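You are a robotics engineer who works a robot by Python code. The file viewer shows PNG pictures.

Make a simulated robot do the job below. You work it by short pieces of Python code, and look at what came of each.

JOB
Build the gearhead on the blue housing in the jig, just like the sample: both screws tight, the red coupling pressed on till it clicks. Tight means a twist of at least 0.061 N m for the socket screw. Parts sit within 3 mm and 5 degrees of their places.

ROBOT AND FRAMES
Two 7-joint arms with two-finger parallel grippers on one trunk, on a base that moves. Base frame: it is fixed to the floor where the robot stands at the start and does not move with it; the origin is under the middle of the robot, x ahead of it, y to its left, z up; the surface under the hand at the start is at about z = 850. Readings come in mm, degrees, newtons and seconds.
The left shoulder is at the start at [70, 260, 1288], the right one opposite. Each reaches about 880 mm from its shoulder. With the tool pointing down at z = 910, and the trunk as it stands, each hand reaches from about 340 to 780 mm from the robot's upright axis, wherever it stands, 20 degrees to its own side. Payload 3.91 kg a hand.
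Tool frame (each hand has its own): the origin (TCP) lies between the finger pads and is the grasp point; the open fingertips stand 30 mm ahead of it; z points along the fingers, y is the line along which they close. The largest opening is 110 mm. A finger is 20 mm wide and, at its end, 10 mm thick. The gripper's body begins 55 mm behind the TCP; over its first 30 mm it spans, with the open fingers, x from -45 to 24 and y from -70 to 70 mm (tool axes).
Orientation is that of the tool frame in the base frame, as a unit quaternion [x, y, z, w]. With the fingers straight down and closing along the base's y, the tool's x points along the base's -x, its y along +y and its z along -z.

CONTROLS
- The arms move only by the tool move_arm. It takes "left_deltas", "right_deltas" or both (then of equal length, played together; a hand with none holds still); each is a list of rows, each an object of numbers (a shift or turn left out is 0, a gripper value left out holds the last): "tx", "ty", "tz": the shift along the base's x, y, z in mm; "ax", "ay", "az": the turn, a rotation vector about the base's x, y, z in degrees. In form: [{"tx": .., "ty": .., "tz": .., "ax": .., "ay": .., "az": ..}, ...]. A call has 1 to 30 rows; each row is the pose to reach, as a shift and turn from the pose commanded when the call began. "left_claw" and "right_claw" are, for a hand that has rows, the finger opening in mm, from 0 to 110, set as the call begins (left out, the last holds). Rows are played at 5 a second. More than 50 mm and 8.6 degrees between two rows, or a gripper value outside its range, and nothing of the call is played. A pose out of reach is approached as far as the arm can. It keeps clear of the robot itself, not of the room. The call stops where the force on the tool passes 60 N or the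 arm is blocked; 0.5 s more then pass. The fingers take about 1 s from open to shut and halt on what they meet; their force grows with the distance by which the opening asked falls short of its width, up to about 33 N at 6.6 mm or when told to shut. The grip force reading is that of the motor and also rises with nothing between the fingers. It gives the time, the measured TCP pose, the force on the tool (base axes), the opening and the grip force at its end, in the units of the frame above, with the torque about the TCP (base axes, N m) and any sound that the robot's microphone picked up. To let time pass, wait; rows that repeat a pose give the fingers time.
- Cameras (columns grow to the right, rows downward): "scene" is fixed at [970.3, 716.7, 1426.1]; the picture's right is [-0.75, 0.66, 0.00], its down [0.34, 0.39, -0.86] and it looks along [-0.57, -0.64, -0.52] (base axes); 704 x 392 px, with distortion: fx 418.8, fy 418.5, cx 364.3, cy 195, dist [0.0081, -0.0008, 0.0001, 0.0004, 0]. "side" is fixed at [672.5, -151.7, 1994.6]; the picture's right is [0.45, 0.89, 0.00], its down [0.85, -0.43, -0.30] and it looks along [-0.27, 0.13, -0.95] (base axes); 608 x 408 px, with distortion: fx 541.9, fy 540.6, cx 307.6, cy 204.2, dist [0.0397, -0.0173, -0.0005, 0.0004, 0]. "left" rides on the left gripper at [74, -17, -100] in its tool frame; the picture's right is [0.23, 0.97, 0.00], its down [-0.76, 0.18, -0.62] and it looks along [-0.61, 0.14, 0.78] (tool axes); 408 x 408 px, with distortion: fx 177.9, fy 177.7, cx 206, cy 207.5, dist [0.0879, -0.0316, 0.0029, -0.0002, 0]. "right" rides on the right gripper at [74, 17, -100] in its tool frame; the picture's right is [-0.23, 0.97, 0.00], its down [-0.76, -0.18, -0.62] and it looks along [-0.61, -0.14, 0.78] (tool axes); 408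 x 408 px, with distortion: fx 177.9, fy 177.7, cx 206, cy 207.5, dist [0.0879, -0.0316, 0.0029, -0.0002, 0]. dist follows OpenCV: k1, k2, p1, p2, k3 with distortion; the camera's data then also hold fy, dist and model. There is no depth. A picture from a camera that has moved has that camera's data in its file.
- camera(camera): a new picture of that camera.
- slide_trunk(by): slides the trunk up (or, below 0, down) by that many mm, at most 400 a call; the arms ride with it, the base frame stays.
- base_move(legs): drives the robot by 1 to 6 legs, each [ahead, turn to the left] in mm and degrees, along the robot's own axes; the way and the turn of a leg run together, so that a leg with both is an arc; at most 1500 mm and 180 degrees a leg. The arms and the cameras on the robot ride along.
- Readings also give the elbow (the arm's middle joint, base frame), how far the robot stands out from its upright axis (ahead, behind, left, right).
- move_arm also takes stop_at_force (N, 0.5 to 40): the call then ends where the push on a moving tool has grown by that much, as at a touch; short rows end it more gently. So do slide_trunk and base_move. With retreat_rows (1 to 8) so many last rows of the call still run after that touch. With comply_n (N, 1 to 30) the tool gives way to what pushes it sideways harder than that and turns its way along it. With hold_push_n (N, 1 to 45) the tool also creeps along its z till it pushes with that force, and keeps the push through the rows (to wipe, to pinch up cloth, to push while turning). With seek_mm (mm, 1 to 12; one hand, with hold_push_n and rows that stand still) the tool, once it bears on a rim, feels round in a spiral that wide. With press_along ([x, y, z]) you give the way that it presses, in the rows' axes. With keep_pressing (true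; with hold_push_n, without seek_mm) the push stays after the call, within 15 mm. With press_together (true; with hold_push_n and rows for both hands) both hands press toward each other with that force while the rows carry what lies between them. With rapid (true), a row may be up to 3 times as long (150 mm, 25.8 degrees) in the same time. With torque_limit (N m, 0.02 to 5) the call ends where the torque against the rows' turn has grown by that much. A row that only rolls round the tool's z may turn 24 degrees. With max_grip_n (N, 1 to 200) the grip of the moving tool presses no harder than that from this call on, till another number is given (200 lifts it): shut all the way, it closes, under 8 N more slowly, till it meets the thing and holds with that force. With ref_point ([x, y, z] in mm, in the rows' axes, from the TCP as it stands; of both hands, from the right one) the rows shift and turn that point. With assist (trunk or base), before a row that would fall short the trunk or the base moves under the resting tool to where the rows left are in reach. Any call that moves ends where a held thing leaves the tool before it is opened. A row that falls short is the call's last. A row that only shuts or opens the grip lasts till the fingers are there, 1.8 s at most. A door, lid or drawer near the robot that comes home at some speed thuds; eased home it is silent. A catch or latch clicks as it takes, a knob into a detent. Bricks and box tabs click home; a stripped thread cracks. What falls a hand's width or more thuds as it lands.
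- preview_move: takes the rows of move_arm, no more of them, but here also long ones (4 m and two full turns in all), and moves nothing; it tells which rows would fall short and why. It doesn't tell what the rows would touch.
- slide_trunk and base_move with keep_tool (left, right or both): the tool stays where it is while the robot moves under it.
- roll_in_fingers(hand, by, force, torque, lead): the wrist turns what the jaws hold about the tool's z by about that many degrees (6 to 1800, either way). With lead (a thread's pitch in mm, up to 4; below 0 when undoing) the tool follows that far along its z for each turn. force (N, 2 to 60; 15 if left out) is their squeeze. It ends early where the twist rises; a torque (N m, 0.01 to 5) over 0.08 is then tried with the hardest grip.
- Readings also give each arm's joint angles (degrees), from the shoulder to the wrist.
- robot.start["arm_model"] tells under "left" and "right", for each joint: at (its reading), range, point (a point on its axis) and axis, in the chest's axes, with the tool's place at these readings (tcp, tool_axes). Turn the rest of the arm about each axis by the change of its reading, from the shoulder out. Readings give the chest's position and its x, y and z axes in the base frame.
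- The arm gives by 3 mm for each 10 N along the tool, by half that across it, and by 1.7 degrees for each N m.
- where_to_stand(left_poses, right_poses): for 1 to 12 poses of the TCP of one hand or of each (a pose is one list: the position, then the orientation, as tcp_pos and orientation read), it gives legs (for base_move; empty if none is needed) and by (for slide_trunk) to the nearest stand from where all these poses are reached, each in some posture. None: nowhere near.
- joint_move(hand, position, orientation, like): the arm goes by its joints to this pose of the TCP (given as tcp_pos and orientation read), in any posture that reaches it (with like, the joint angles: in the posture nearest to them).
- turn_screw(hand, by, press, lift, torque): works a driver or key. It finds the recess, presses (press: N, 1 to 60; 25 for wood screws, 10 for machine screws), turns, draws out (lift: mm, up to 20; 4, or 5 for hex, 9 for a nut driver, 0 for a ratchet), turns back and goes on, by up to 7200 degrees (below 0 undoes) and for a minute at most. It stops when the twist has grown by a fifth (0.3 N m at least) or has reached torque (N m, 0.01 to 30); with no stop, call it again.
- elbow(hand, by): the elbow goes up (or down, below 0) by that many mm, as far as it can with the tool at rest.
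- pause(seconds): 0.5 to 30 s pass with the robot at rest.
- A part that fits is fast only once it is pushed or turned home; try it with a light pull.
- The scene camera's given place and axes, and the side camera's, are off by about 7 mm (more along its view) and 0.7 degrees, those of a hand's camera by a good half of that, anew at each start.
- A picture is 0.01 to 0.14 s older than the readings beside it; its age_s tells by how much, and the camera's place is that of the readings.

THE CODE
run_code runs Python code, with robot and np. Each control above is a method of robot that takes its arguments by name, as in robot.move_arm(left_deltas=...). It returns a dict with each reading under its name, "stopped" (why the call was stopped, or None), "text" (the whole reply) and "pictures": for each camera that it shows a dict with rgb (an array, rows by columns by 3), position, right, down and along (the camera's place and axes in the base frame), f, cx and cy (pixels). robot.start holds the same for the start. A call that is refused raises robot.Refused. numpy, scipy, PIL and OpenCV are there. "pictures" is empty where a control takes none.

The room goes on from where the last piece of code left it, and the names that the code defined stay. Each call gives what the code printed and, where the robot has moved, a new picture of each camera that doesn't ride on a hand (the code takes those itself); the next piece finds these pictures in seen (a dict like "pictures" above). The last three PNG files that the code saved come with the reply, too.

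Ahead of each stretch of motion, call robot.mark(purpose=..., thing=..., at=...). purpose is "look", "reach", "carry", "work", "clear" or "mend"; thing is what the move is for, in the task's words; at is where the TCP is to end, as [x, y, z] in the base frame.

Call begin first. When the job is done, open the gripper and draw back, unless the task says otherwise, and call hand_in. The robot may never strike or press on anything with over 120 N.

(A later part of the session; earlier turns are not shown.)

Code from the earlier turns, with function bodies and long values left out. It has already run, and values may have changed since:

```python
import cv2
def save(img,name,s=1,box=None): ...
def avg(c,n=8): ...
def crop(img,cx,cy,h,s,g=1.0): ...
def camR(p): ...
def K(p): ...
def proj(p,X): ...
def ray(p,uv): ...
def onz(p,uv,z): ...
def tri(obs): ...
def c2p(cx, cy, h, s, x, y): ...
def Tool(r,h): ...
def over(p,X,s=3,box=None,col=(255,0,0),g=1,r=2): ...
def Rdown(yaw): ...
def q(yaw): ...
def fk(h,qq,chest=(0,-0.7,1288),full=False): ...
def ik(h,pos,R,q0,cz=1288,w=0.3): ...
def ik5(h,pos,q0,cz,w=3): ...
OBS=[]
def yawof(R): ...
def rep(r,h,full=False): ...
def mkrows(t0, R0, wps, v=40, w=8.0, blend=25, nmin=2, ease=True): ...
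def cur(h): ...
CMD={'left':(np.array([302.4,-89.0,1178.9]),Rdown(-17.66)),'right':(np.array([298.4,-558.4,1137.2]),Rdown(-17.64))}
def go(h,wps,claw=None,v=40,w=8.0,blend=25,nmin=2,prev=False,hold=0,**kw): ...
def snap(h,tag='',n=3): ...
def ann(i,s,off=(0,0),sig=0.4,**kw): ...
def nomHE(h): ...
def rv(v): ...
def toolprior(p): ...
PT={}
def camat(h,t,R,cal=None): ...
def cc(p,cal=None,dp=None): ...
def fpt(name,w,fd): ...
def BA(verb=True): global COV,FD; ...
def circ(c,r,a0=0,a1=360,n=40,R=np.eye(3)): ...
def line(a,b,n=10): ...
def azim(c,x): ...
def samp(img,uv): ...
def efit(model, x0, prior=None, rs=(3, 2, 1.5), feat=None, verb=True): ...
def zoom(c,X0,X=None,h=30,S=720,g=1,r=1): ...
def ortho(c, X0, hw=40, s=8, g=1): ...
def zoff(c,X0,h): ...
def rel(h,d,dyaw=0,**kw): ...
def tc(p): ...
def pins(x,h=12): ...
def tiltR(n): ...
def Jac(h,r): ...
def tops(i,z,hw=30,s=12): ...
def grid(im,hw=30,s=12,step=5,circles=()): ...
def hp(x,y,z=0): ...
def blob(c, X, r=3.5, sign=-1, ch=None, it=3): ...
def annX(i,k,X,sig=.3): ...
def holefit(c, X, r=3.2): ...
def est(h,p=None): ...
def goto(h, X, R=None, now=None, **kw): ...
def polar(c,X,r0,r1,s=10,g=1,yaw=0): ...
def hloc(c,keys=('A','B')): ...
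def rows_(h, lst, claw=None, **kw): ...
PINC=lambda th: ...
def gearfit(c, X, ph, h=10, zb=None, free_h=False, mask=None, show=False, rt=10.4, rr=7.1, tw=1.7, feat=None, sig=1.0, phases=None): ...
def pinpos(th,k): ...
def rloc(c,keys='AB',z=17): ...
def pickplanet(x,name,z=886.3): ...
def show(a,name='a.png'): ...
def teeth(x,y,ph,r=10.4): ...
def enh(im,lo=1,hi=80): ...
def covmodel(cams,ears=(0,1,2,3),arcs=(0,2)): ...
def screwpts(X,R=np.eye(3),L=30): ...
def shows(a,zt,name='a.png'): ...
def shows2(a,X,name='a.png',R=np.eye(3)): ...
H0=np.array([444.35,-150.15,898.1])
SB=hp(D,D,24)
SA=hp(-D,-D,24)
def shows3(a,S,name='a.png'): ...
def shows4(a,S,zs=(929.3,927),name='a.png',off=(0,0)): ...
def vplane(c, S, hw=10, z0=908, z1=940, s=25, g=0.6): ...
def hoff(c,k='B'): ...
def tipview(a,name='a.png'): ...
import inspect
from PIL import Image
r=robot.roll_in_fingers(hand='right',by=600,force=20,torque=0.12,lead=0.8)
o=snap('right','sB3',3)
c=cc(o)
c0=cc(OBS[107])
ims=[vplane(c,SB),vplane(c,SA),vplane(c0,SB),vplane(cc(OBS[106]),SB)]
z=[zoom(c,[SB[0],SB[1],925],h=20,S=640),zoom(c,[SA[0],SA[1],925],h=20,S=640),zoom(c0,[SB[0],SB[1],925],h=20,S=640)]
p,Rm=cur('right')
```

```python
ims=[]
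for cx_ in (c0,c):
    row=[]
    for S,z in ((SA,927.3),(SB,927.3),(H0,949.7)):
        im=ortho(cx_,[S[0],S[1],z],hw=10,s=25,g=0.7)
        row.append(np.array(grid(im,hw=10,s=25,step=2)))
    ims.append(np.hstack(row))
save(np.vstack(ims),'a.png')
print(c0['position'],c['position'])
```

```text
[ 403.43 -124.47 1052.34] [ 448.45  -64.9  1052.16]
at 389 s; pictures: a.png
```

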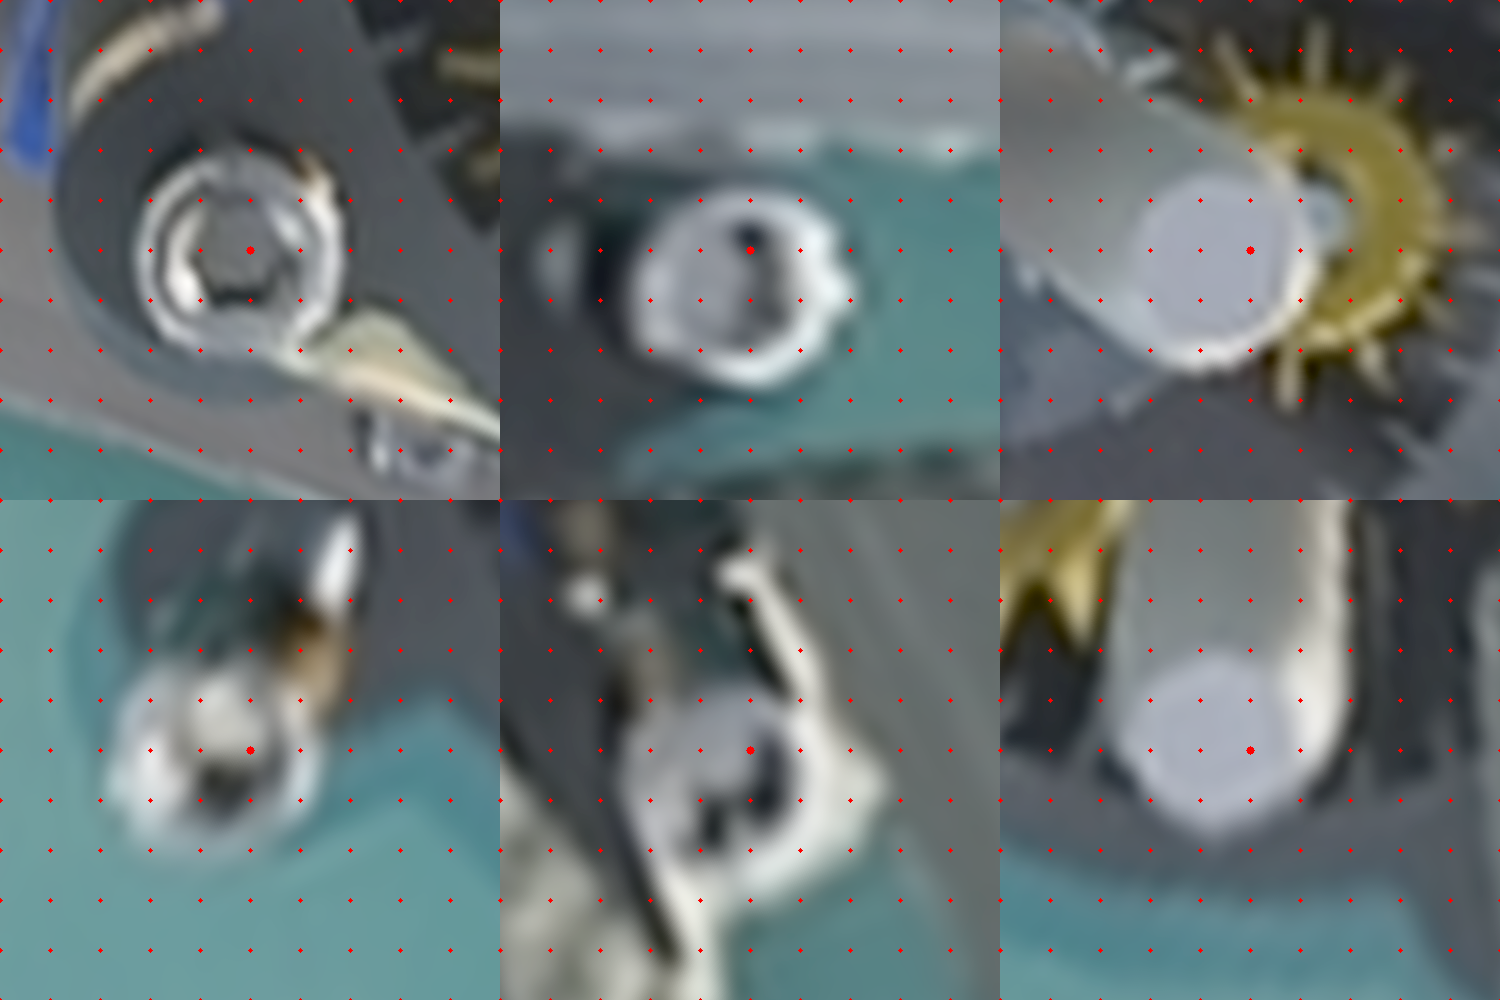

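```python
robot.mark(purpose='clear',thing='second socket screw',at=[420,-420,1040])
r=go('right',[([476.6,-134.7,1015],None),([420,-420,1040],Rdown(270))],claw=22,blend=20)
o=snap('left','coup0',3); c=cc(o)
print(c['position'],PT['coup'])
save(np.array(Image.fromarray(c['rgb'].astype(np.uint8)).resize((1224,1224),Image.BICUBIC)),'a.png')
save(zoom(c,[557.5,116.5,860],h=25,S=900),'b.png')
```

```text
right t=392.1 [ 421.2 -419.8 1036.9] yaw 270.1 tilt [-0.49 -0.  ] F [0.2, -0.4, -0.5] T [0.04, 0.0, 0.02] w 22.4 gf 0.0 stop None
    right joints allow a turn about the tool's z of: [300.0, -40.0]
    meas-cmd [ 1.2  0.2 -3.1]
[ 589.9   148.76 1109.17] [557.1  117.12 870.67]
at 392 s; pictures: scene, side, a.png, b.png
```

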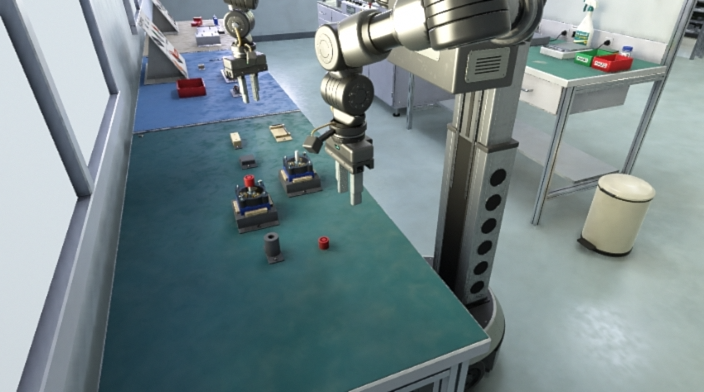

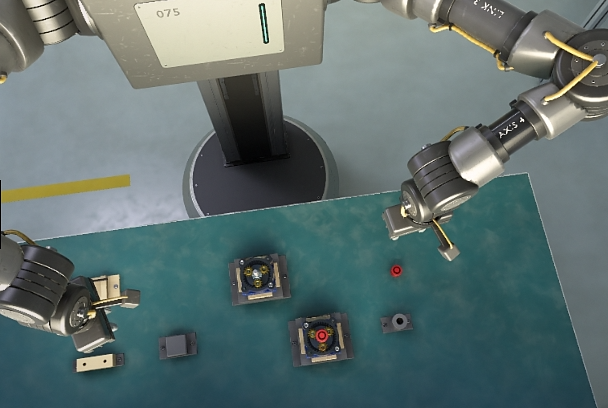

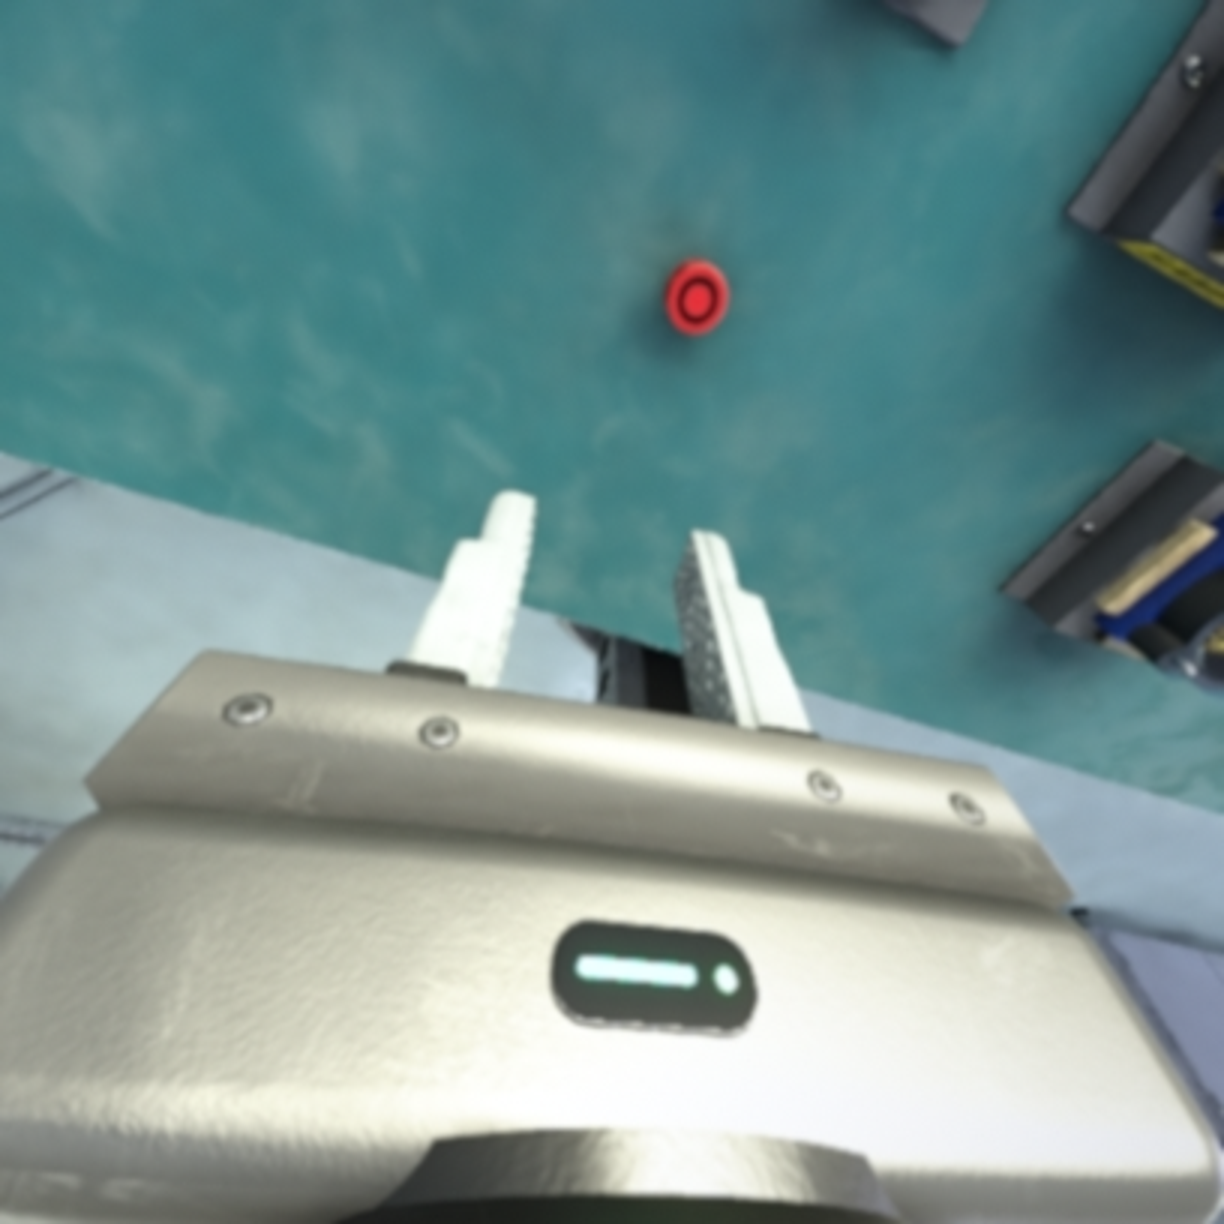

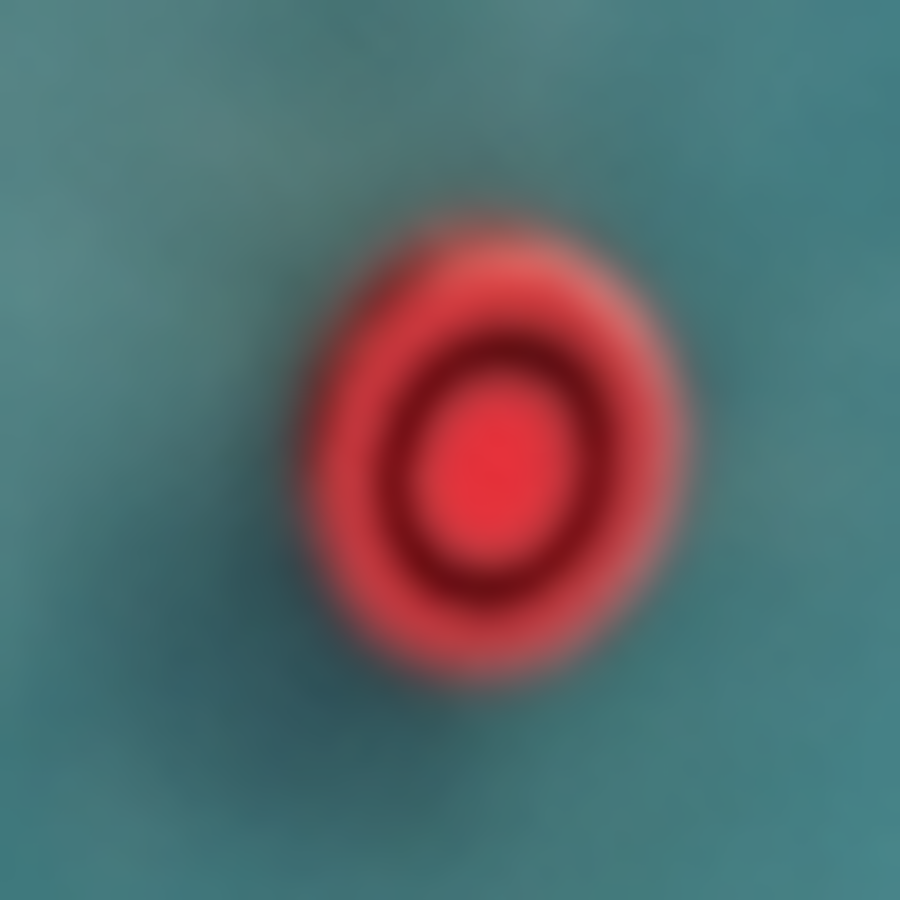

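```python
oc0=o
im=ortho(c,[557.3,116.8,871],hw=20,s=20,g=0.8)
save(np.array(grid(im,hw=20,s=20,step=5)),'a.png')
print(CMD['left'][0],yawof(CMD['left'][1]),cur('left')[0])
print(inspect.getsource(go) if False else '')
go('left',[([557,116.5,920],Rdown(170)),([557,116.5,885],None),([557,116.5,1000],None),([444,-150,1000],None),([444,-150,960],None)],prev=True)
print([(i,ob['cam'],ob['tag'],np.round(ob['tcp'],0) if ob.get('tcp') is not None else None, round(yawof(ob['R'])) if ob.get('R') is not None else None) for i,ob in enumerate(OBS) if ob['cam']=='left'])
```

```text
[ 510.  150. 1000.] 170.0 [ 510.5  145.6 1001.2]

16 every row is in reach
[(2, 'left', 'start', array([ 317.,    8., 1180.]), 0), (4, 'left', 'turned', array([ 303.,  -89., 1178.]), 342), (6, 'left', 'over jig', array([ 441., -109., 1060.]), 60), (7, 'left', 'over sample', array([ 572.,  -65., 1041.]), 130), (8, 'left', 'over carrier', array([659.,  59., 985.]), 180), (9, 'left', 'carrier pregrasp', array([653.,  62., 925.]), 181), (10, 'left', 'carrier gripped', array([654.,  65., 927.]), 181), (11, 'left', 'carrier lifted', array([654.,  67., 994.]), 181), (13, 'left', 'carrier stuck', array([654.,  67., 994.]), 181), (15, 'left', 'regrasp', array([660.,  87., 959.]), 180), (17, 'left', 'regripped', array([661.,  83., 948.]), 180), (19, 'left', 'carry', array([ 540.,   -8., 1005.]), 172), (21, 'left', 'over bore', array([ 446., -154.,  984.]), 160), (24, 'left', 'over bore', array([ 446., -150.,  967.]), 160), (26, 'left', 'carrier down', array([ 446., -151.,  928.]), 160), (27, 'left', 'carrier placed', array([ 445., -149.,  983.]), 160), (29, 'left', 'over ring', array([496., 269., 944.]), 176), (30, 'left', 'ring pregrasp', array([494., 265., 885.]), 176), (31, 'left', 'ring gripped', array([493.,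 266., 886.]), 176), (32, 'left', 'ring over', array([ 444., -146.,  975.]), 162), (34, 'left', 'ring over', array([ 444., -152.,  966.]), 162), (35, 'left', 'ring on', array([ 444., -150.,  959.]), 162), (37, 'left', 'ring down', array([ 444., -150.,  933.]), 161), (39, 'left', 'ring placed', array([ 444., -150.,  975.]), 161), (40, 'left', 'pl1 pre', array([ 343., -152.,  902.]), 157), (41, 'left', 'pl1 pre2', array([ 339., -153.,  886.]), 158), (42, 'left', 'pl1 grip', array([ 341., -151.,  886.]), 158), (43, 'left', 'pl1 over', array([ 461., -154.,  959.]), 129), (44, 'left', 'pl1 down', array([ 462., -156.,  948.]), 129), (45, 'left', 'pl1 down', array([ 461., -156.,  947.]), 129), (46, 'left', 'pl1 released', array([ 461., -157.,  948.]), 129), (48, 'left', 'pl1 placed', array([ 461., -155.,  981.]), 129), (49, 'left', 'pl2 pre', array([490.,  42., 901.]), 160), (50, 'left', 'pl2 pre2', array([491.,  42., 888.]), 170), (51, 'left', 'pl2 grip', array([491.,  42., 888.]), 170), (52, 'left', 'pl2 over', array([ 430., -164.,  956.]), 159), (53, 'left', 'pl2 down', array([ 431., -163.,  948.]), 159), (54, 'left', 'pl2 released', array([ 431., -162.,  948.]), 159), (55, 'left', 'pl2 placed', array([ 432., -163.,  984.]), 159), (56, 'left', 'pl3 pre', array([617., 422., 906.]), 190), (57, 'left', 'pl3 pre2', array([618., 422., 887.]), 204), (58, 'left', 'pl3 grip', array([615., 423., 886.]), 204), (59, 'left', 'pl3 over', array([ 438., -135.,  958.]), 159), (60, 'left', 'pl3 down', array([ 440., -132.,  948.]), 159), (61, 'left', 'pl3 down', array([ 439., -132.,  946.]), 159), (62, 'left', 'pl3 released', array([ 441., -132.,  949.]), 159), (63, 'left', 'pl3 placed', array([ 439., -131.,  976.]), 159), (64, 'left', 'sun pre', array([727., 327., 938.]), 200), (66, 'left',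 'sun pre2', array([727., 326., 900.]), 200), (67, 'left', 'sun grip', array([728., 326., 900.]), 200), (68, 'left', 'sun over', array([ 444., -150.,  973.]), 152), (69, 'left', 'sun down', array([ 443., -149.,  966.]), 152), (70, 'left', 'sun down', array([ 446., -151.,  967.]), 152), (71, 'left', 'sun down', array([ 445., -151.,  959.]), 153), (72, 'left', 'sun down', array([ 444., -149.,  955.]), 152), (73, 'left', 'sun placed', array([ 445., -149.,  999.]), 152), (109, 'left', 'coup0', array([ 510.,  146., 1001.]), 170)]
at 392 s; pictures: scene, side, a.png
```

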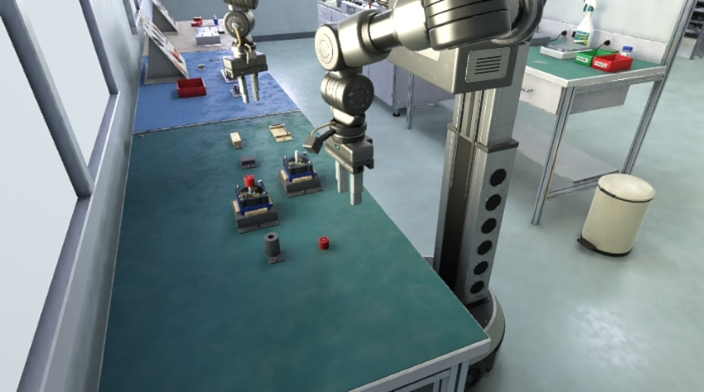

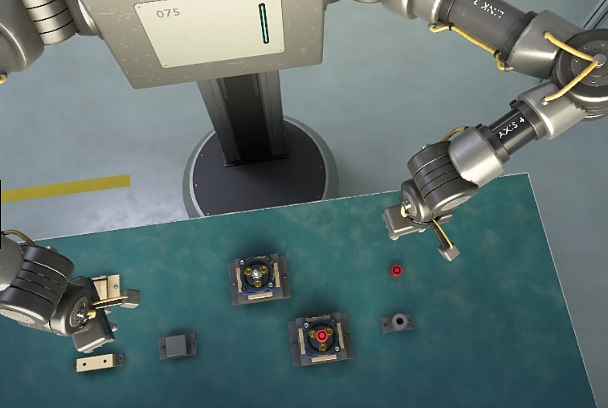

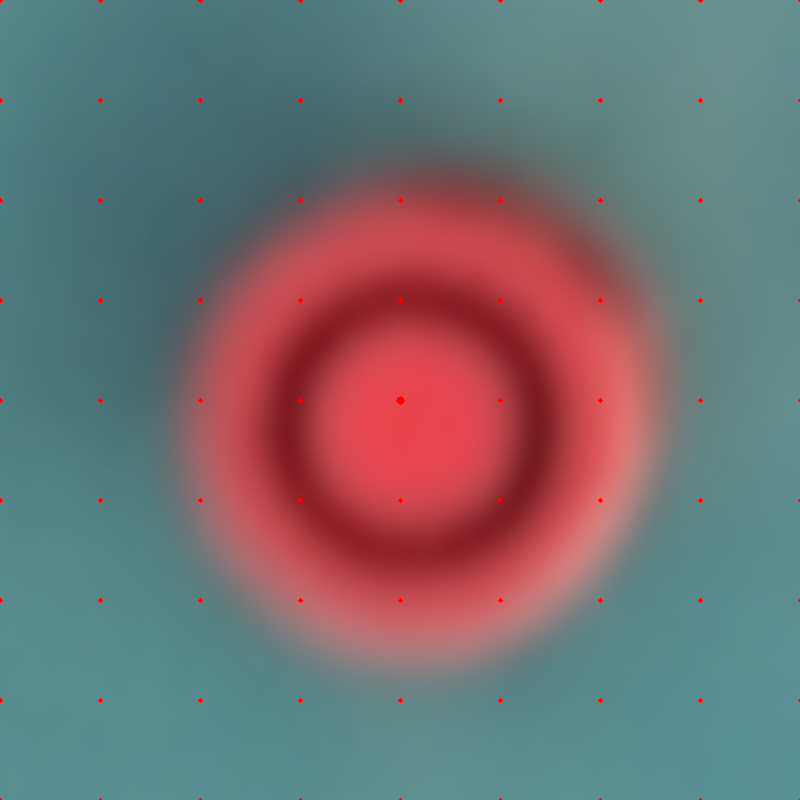

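```python
robot.mark(purpose='reach',thing='red coupling',at=[557.9,115.5,885])
r=go('left',[([557.9,115.5,935],Rdown(170)),([557.9,115.5,908],None)],claw=44,v=30,blend=15,hold=1)
o=snap('left','coup pre',3); c=cc(o); oc1=o
print(c['tcp'],c['position'])
save(np.array(Image.fromarray(c['rgb'].astype(np.uint8)).resize((1224,1224),Image.BICUBIC)),'a.png')
im=ortho(c,[557.9,115.5,871],hw=20,s=20,g=0.8)
im2=ortho(c,[557.9,115.5,850.5],hw=20,s=20,g=0.8)
save(np.hstack([np.array(grid(im,hw=20,s=20,step=5,circles=(12,))),np.array(grid(im2,hw=20,s=20,step=5,circles=(12,)))]),'b.png')
```

```text
left t=394.0 [559.4 113.3 909.2] yaw 169.9 tilt [0.12 0.1 ] F [0.1, 0.6, -1.0] T [0.01, 0.04, 0.02] w 43.9 gf 0.0 stop None
    left joints allow a turn about the tool's z of: [160.0, -190.0]
    meas-cmd [ 1.5 -2.2  1.2]
[558.21 113.86 909.08] [ 638.37  116.13 1016.85]
Traceback (most recent call last):
  File "code107", line 8, in <module>
    save(np.hstack([np.array(grid(im,hw=20,s=20,step=5,circles=(12,))),np.array(grid(im2,hw=20,s=20,step=5,circles=(12,)))]),'b.png')
                             ~~~~^^^^^^^^^^^^^^^^^^^^^^^^^^^^^^^^^^^^
  File "code24", line 7, in grid
    for x,y,r in circles: cv2.circle(im,(int(round((c+x*s)*16)),int(round((c-y*s)*16))),int(r*s*16),(255,255,0),1,cv2.LINE_AA,4)
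        ^^^^^
TypeError: cannot unpack non-iterable int object
at 394 s; pictures: scene, side, a.png
```

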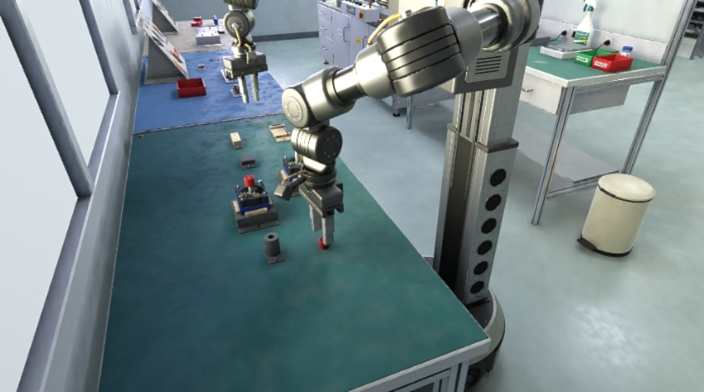

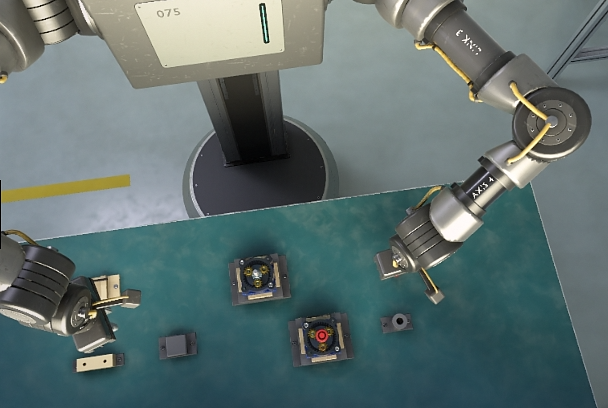

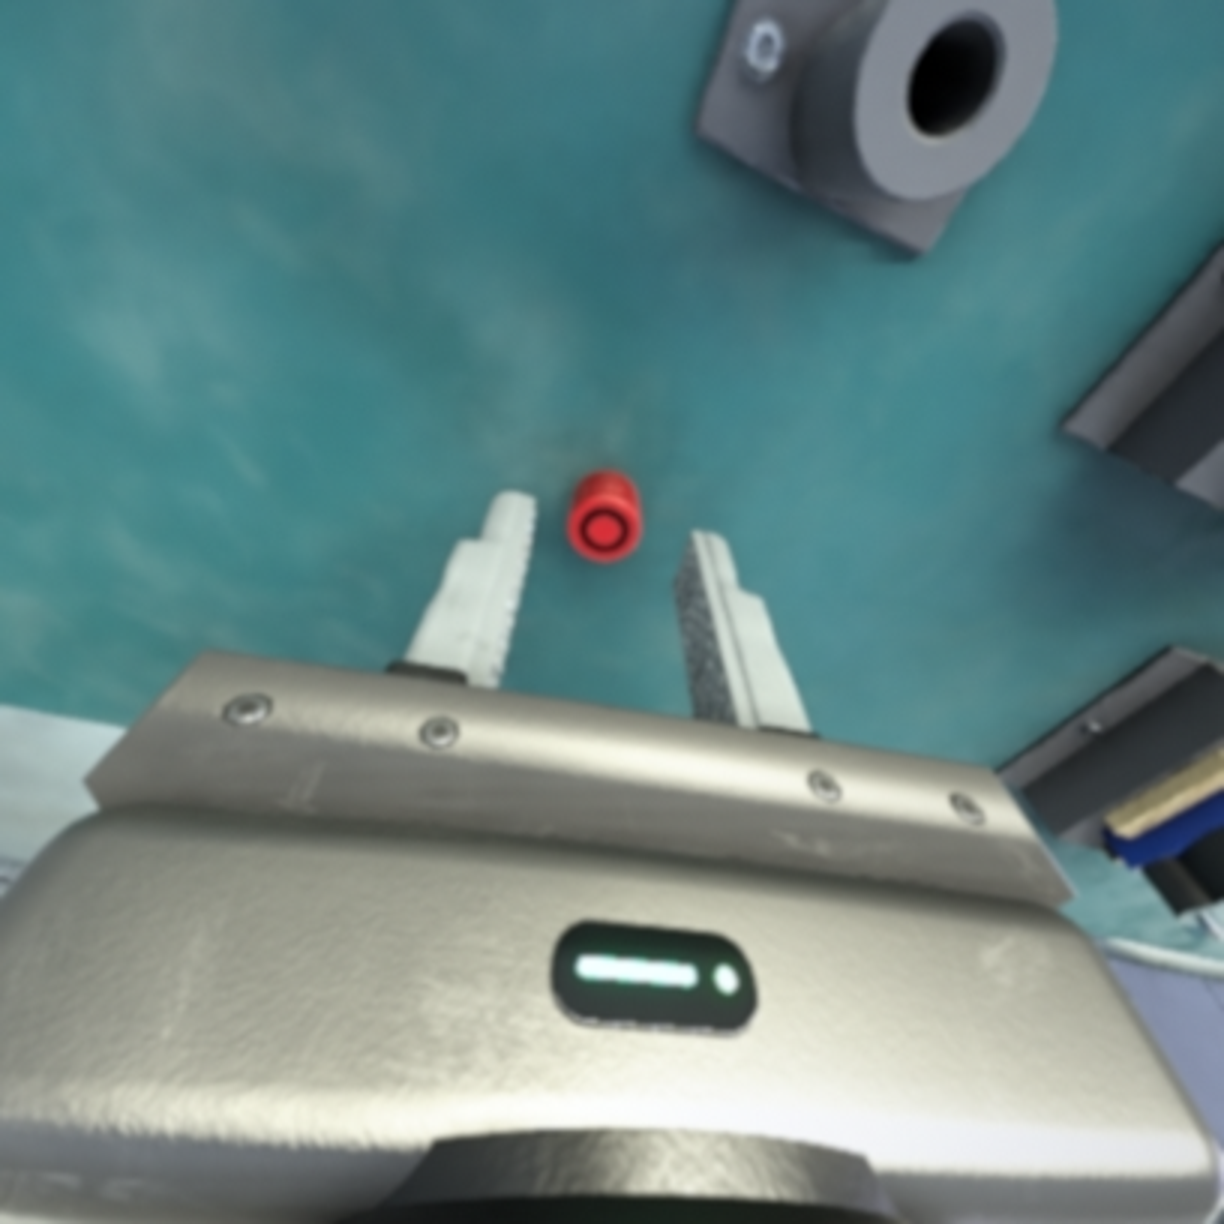

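```python
def ringc(c,X,z,hw=12,s=20):
    im=np.array(ortho(c,[X[0],X[1],z],hw=hw,s=s,g=1)).astype(float)
    R_=im[...,0]
    from scipy.optimize import minimize
    from scipy.ndimage import map_coordinates
    a=np.linspace(0,2*np.pi,90,endpoint=False)
    def f(p):
        return map_coordinates(R_,[(hw-(p[1]+p[2]*np.sin(a)))*s,(hw+p[0]+p[2]*np.cos(a))*s],order=1,mode='nearest').mean()
    best=min(([x,y,6.3] for x in np.arange(-3,3.1,.5) for y in np.arange(-3,3.1,.5)),key=lambda p:2*f(p)-f([p[0],p[1],3.5])-f([p[0],p[1],8.7]))
    p=minimize(f,best,method='Nelder-Mead',options=dict(initial_simplex=np.array(best)+np.vstack([np.zeros(3),0.2*np.eye(3)]))).x
    return np.array([X[0]+p[0],X[1]+p[1],z]),p[2]
for z in (868,870,872,874):
    print(z,ringc(cc(oc0),[557.9,115.5],z),ringc(c,[557.9,115.5],z))
im=ortho(c,[557.9,115.5,871],hw=20,s=20,g=0.8)
im2=ortho(c,[557.9,115.5,850.5],hw=20,s=20,g=0.8)
save(np.hstack([np.array(grid(im,hw=20,s=20,step=5,circles=[(0,0,12)])),np.array(grid(im2,hw=20,s=20,step=5,circles=[(0,0,12)]))]),'b.png')
```

```text
868 (array([557.51, 115.11, 868.  ]), np.float64(6.393093742022414)) (array([556.64, 115.43, 868.  ]), np.float64(6.463030898703044))
870 (array([557.79, 115.39, 870.  ]), np.float64(6.350286310125956)) (array([557.76, 115.41, 870.  ]), np.float64(6.3767503641954795))
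872 (array([558.05, 115.66, 872.  ]), np.float64(6.306653311721653)) (array([558.84, 115.43, 872.  ]), np.float64(6.300111363446975))
874 (array([558.31, 115.94, 874.  ]), np.float64(6.250117183035562)) (array([559.95, 115.42, 874.  ]), np.float64(6.189963169516609))
at 394 s; pictures: b.png
```

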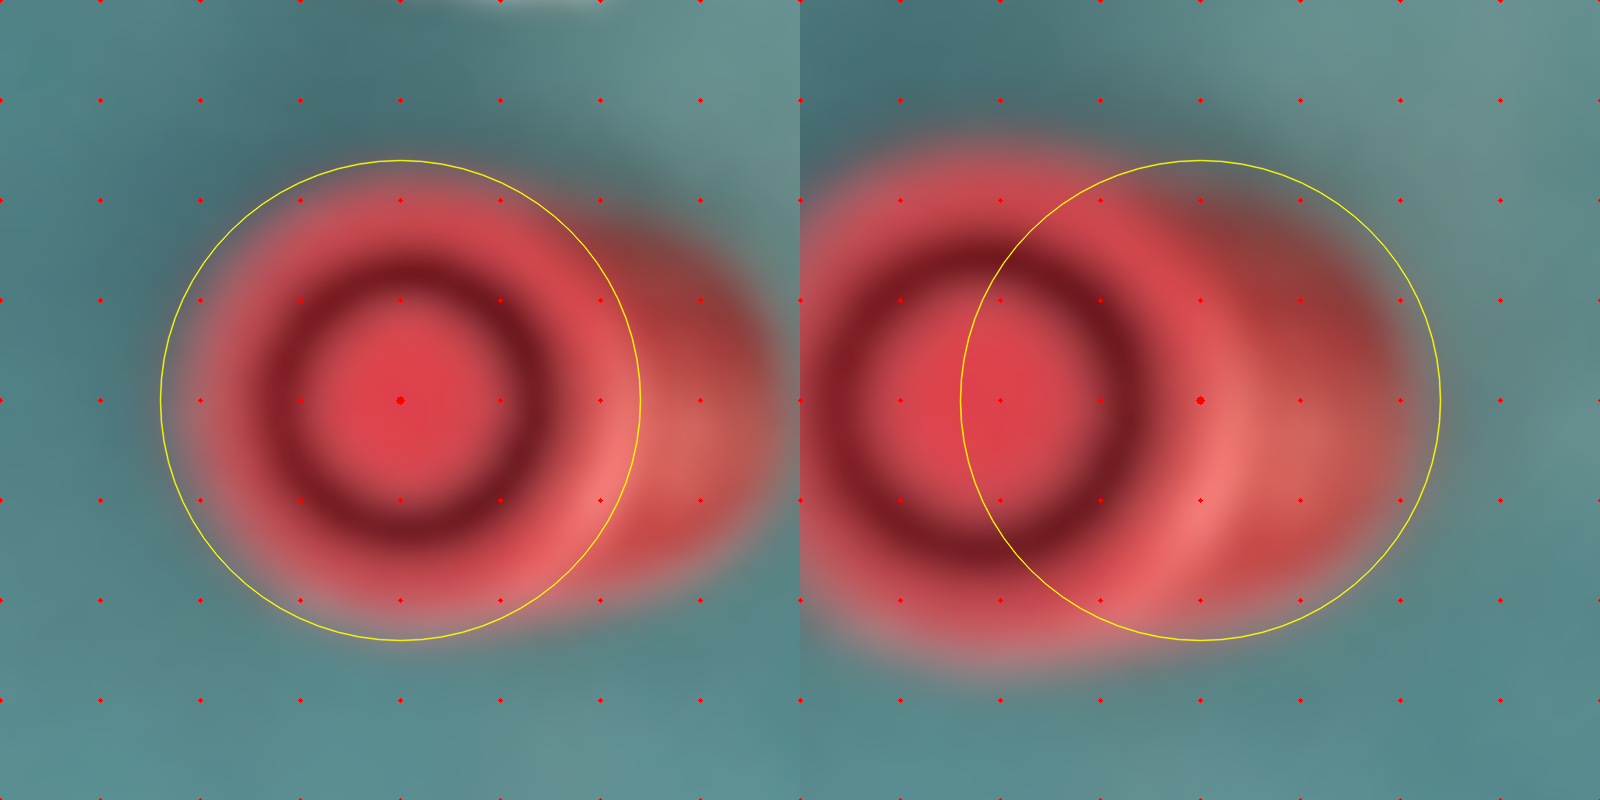

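```python
r=rel('left',[-0.3,0.9,-24.3],v=10,claw=34,hold=1)
o=snap('left','coup pre2',3); c=cc(o)
print(c['tcp'],ringc(c,[557.8,115.4],870.1))
d=ringc(c,[557.8,115.4],870.1)[0]-c['tcp']; print(d)
if abs(d[0])<1.5 and abs(d[1])<2.0:
    r=rel('left',[0,0,0],claw=0,nmin=1,hold=3,max_grip_n=35)
    o=snap('left','coup grip',3); c=cc(o); og=o
    print(c['tcp'],ringc(c,[557.8,115.4],870.1))
save(zoom(c,[557.8,115.4,865],h=50,S=900),'a.png')
```

```text
left t=395.1 [557.6 113.1 883.7] yaw 169.9 tilt [0.01 0.11] F [0.0, -0.3, -0.9] T [-0.01, 0.03, 0.01] w 33.6 gf 0.1 stop None
    left joints allow a turn about the tool's z of: [160.0, -190.0]
    meas-cmd [ 0.  -3.3  0. ]
[558.57 112.75 884.17] (array([558.88, 114.62, 870.1 ]), np.float64(6.332459852682964))
[  0.32   1.87 -14.07]
left t=396.5 [559.  115.3 884.5] yaw 169.9 tilt [0.01 0.11] F [0.9, 0.2, -0.6] T [-0.01, -0.02, -0.01] w 20.8 gf 33.4 stop None
    left_mean force: [0.1, -0.11, 0.18] | right_mean force: [0.18, 0.04, -0.03] | left joints allow a turn about the tool's z of: [160.0, -190.0]
    meas-cmd [ 1.4 -1.1  0.8]
[558.22 115.04 883.76] (array([558.59, 115.41, 870.1 ]), np.float64(6.398902691670372))
at 397 s; pictures: scene, side, a.png
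```

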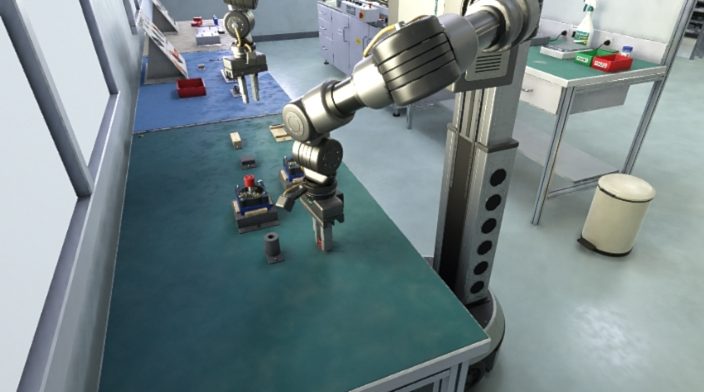

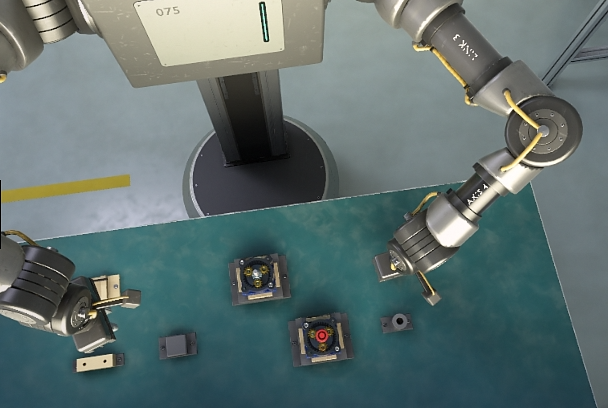

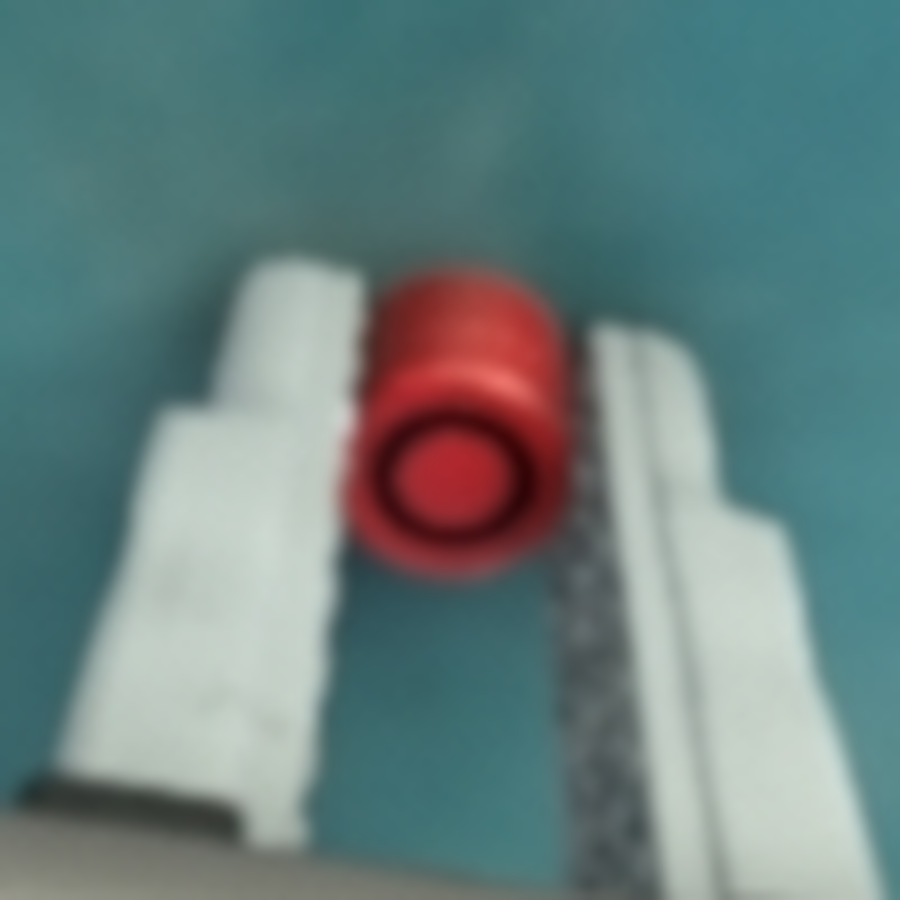

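```python
robot.mark(purpose='carry',thing='red coupling',at=[444.3,-150.1,980])
p0=CMD['left'][0]
r=go('left',[([p0[0],p0[1],940],None),([505,-10,1015],Rdown(165)),([444.3,-149.5,1012],Rdown(160))],v=30,blend=30,hold=1)
o=snap('left','coup over',3); c=cc(o); ov=o
print(c['tcp'],ringc(c,c['tcp'],c['tcp'][2]-13.9))
save(zoom(c,[444.35,-150.15,950],h=70,S=1100),'a.png')
row=[]
for S,z in ((SA,927.3),(SB,927.3),(H0,949.7)):
    im=ortho(c,[S[0],S[1],z],hw=12,s=25,g=0.7)
    row.append(np.array(grid(im,hw=12,s=25,step=2,circles=[(0,0,4.25 if z<940 else 5)])))
save(np.hstack(row),'b.png')
```

```text
left t=399.9 [ 446.1 -151.8 1013.9] yaw 159.9 tilt [0.02 0.11] F [-0.4, 0.7, 0.1] T [-0.01, 0.03, -0.01] w 20.8 gf 33.0 stop None
    left joints allow a turn about the tool's z of: [190.0, -170.0]
    meas-cmd [ 1.8 -2.3  1.9]
[ 445.43 -151.67 1014.09] (array([ 445.68, -151.24, 1000.19]), np.float64(6.3806893266144815))
at 400 s; pictures: scene, side, a.png, b.png
```

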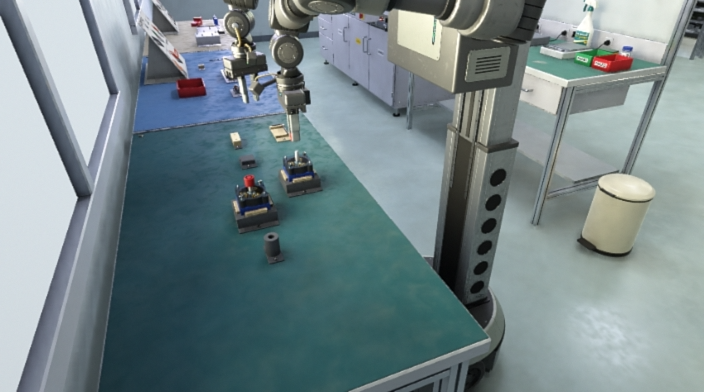

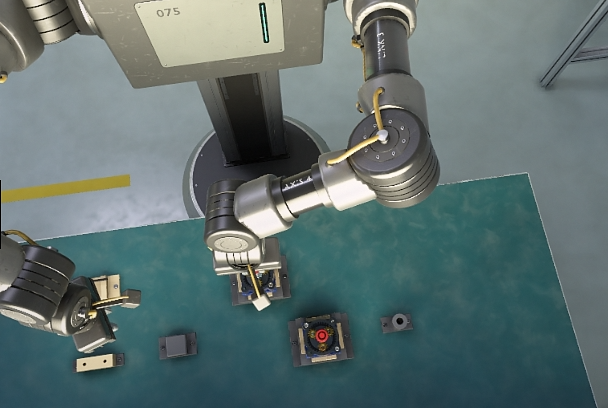

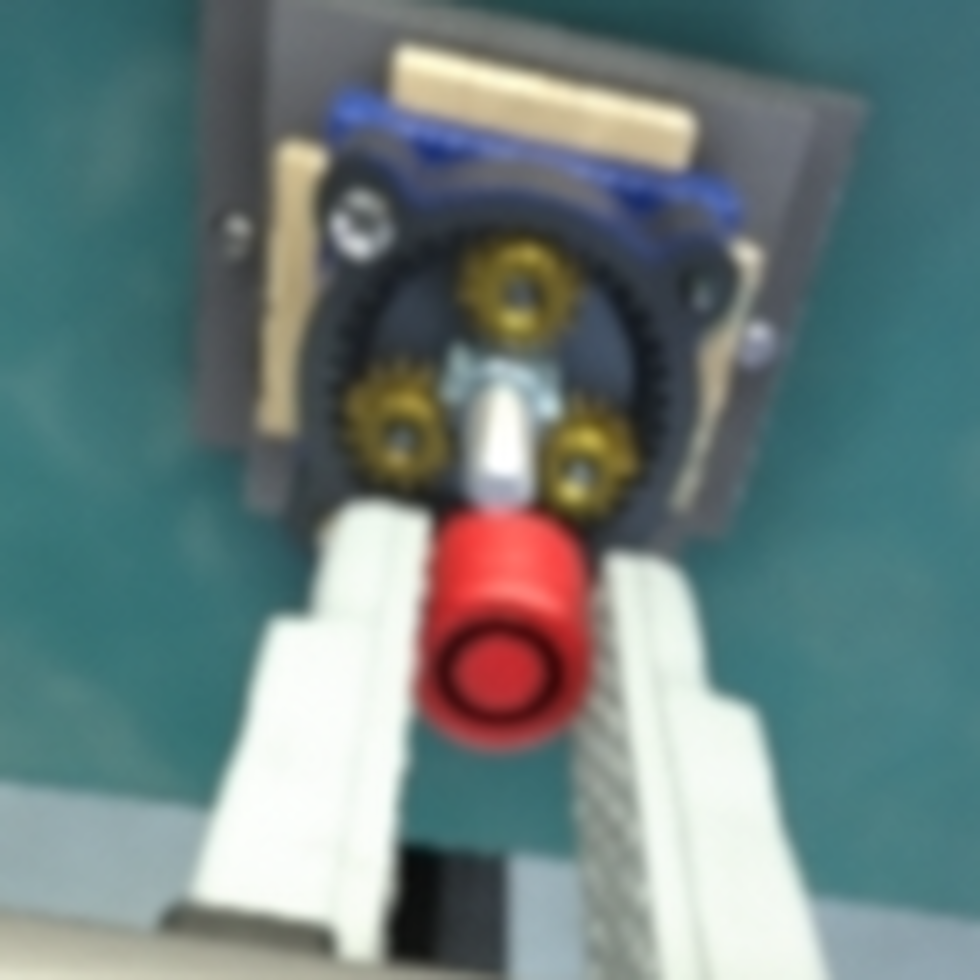

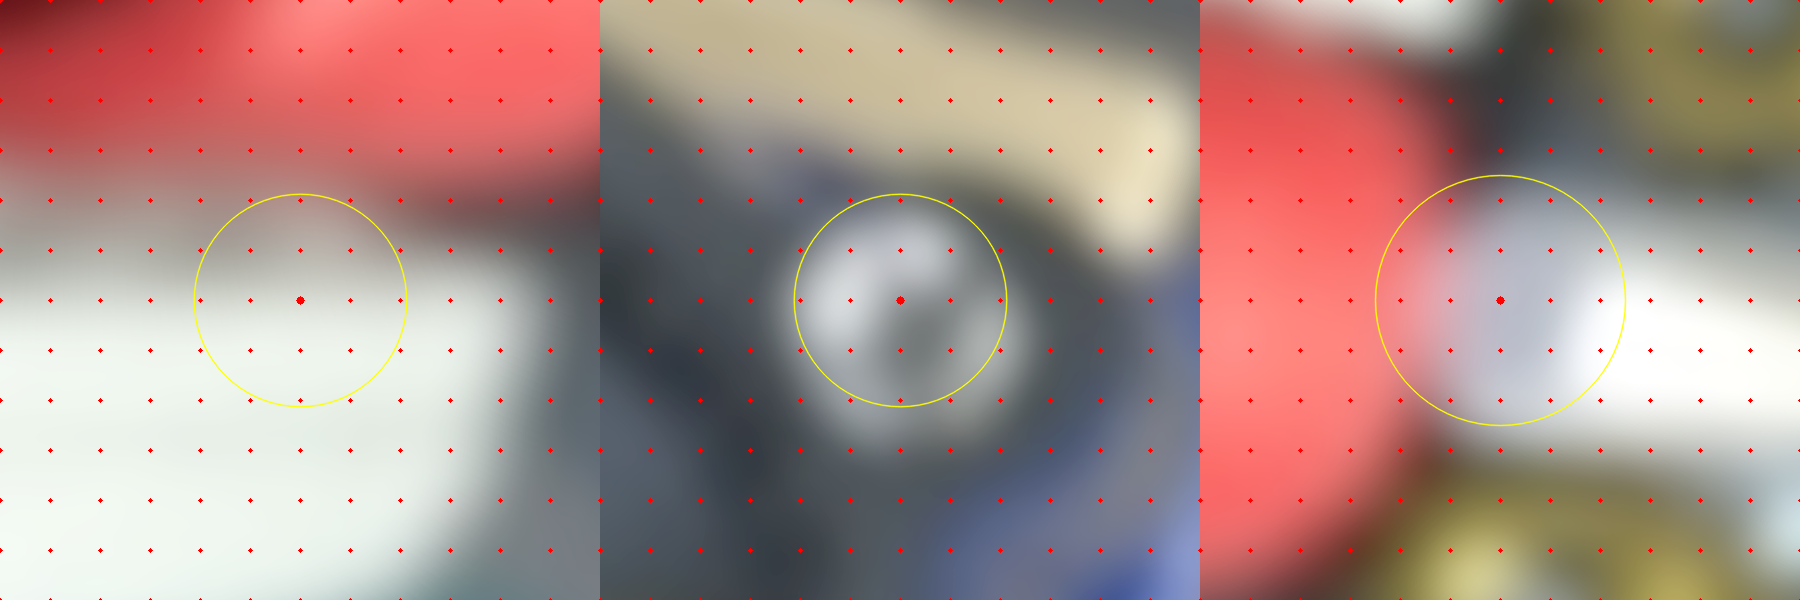

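```python
r=rel('left',[-0.8,0.6,-26],v=9,hold=1)
def chk(tag):
    global o,c
    o=snap('left',tag,3); c=cc(o)
    rc=ringc(c,c['tcp'],c['tcp'][2]-13.9); print('tcp',c['tcp'],'ring',rc,'ring-H0',rc[0][:2]-np.array(H0))
    save(zoom(c,[444.35,-150.15,950],h=70,S=1100),'a.png')
    row=[]
    for cx_ in (cc(ov),c):
        im=ortho(cx_,[H0[0]+12,H0[1]-4,916.5],hw=32,s=14,g=0.7)
        row.append(np.array(grid(im,hw=32,s=14,step=4)))
    save(np.hstack(row),'b.png')
    row=[]
    for cx_ in (cc(ov),c):
        im=ortho(cx_,[SB[0],SB[1],927.3],hw=12,s=25,g=0.7)
        row.append(np.array(grid(im,hw=12,s=25,step=2,circles=[(0,0,4.25)])))
    im=ortho(c,[H0[0],H0[1],920],hw=12,s=25,g=0.7)
    row.append(np.array(grid(im,hw=12,s=25,step=2,circles=[(0,0,5)])))
    save(np.hstack(row),'c.png')
    # match planets
    for P in ((461.5,-156),(431,-162.5),(440.3,-132.3)):
        a=np.array(ortho(cc(ov),[P[0],P[1],915.5],hw=6,s=10)).astype(np.float32)
        b=np.array(ortho(c,[P[0],P[1],915.5],hw=10,s=10)).astype(np.float32)
        m=cv2.matchTemplate(b,a,cv2.TM_CCOEFF_NORMED); _,mx,_,l=cv2.minMaxLoc(m)
        print(P,round(mx,2),(l[0]-40)/10,-(l[1]-40)/10)
chk('coup over2')
```

```text
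left t=401.2 [ 444.9 -152.   986.2] yaw 159.9 tilt [0.04 0.23] F [0.1, 1.0, -1.0] T [-0.01, 0.02, -0.01] w 20.8 gf 33.4 stop None
    left joints allow a turn about the tool's z of: [190.0, -170.0]
    meas-cmd [ 1.4 -3.1  0.2]
Traceback (most recent call last):
  File "code111", line 25, in <module>
    chk('coup over2')
    ~~~^^^^^^^^^^^^^^
  File "code111", line 5, in chk
    rc=ringc(c,c['tcp'],c['tcp'][2]-13.9); print('tcp',c['tcp'],'ring',rc,'ring-H0',rc[0][:2]-np.array(H0))
                                                                                    ~~~~~~~~~^~~~~~~~~~~~~
ValueError: operands could not be broadcast together with shapes (2,) (3,)
at 401 s; pictures: scene, side
```

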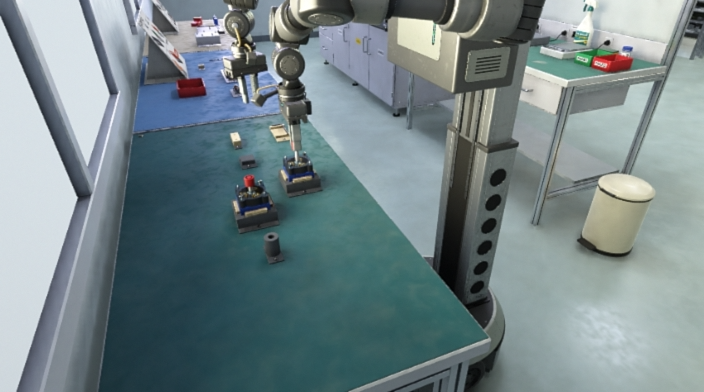

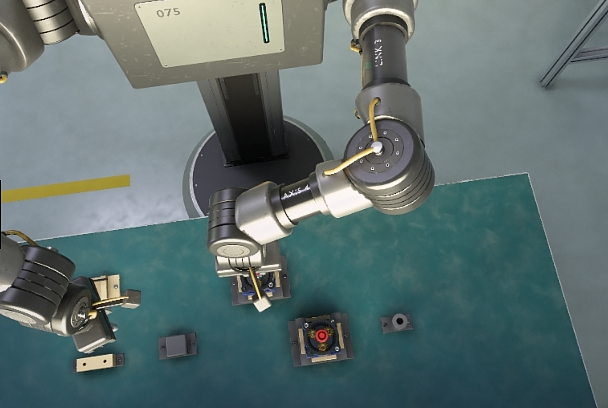

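```python
def chk(tag):
    global o,c
    o=snap('left',tag,3); c=cc(o)
    rc=ringc(c,c['tcp'],c['tcp'][2]-13.9); print('tcp',c['tcp'],'ring',rc,'ring-H0',rc[0][:2]-np.array(H0)[:2],'ring-tcp',rc[0]-c['tcp'])
    save(zoom(c,[444.35,-150.15,950],h=70,S=1100),'a.png')
    row=[]
    for cx_ in (cc(ov),c):
        im=ortho(cx_,[H0[0]+12,H0[1]-4,916.5],hw=32,s=14,g=0.7)
        row.append(np.array(grid(im,hw=32,s=14,step=4)))
    save(np.hstack(row),'b.png')
    row=[]
    for cx_ in (cc(ov),c):
        im=ortho(cx_,[SB[0],SB[1],927.3],hw=12,s=25,g=0.7)
        row.append(np.array(grid(im,hw=12,s=25,step=2,circles=[(0,0,4.25)])))
    im=ortho(c,[H0[0],H0[1],920],hw=12,s=25,g=0.7)
    row.append(np.array(grid(im,hw=12,s=25,step=2,circles=[(0,0,5)])))
    save(np.hstack(row),'c.png')
    for P in ((461.5,-156,915.5),(431,-162.5,915.5),(440.3,-132.3,915.5),(SB[0],SB[1],927.3)):
        a=np.array(ortho(cc(ov),list(P),hw=6,s=10)).astype(np.float32)
        b=np.array(ortho(c,list(P),hw=10,s=10)).astype(np.float32)
        m=cv2.matchTemplate(b,a,cv2.TM_CCOEFF_NORMED); _,mx,_,l=cv2.minMaxLoc(m)
        print(P,round(mx,2),(l[0]-40)/10,-(l[1]-40)/10)
chk('coup over2')
```

```text
tcp [ 444.15 -151.62  986.93] ring (array([ 444.42, -151.18,  973.03]), np.float64(6.374425014772992)) ring-H0 [ 0.07 -1.03] ring-tcp [  0.28   0.44 -13.9 ]
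(461.5, -156, 915.5) 0.95 0.3 -0.1
(431, -162.5, 915.5) 0.51 1.5 -0.1
(440.3, -132.3, 915.5) 0.32 1.6 1.2
(np.float64(477.2563361018936), np.float64(-133.74350603117122), 927.3) 0.9 0.6 -0.1
at 401 s; pictures: a.png, b.png, c.png
```

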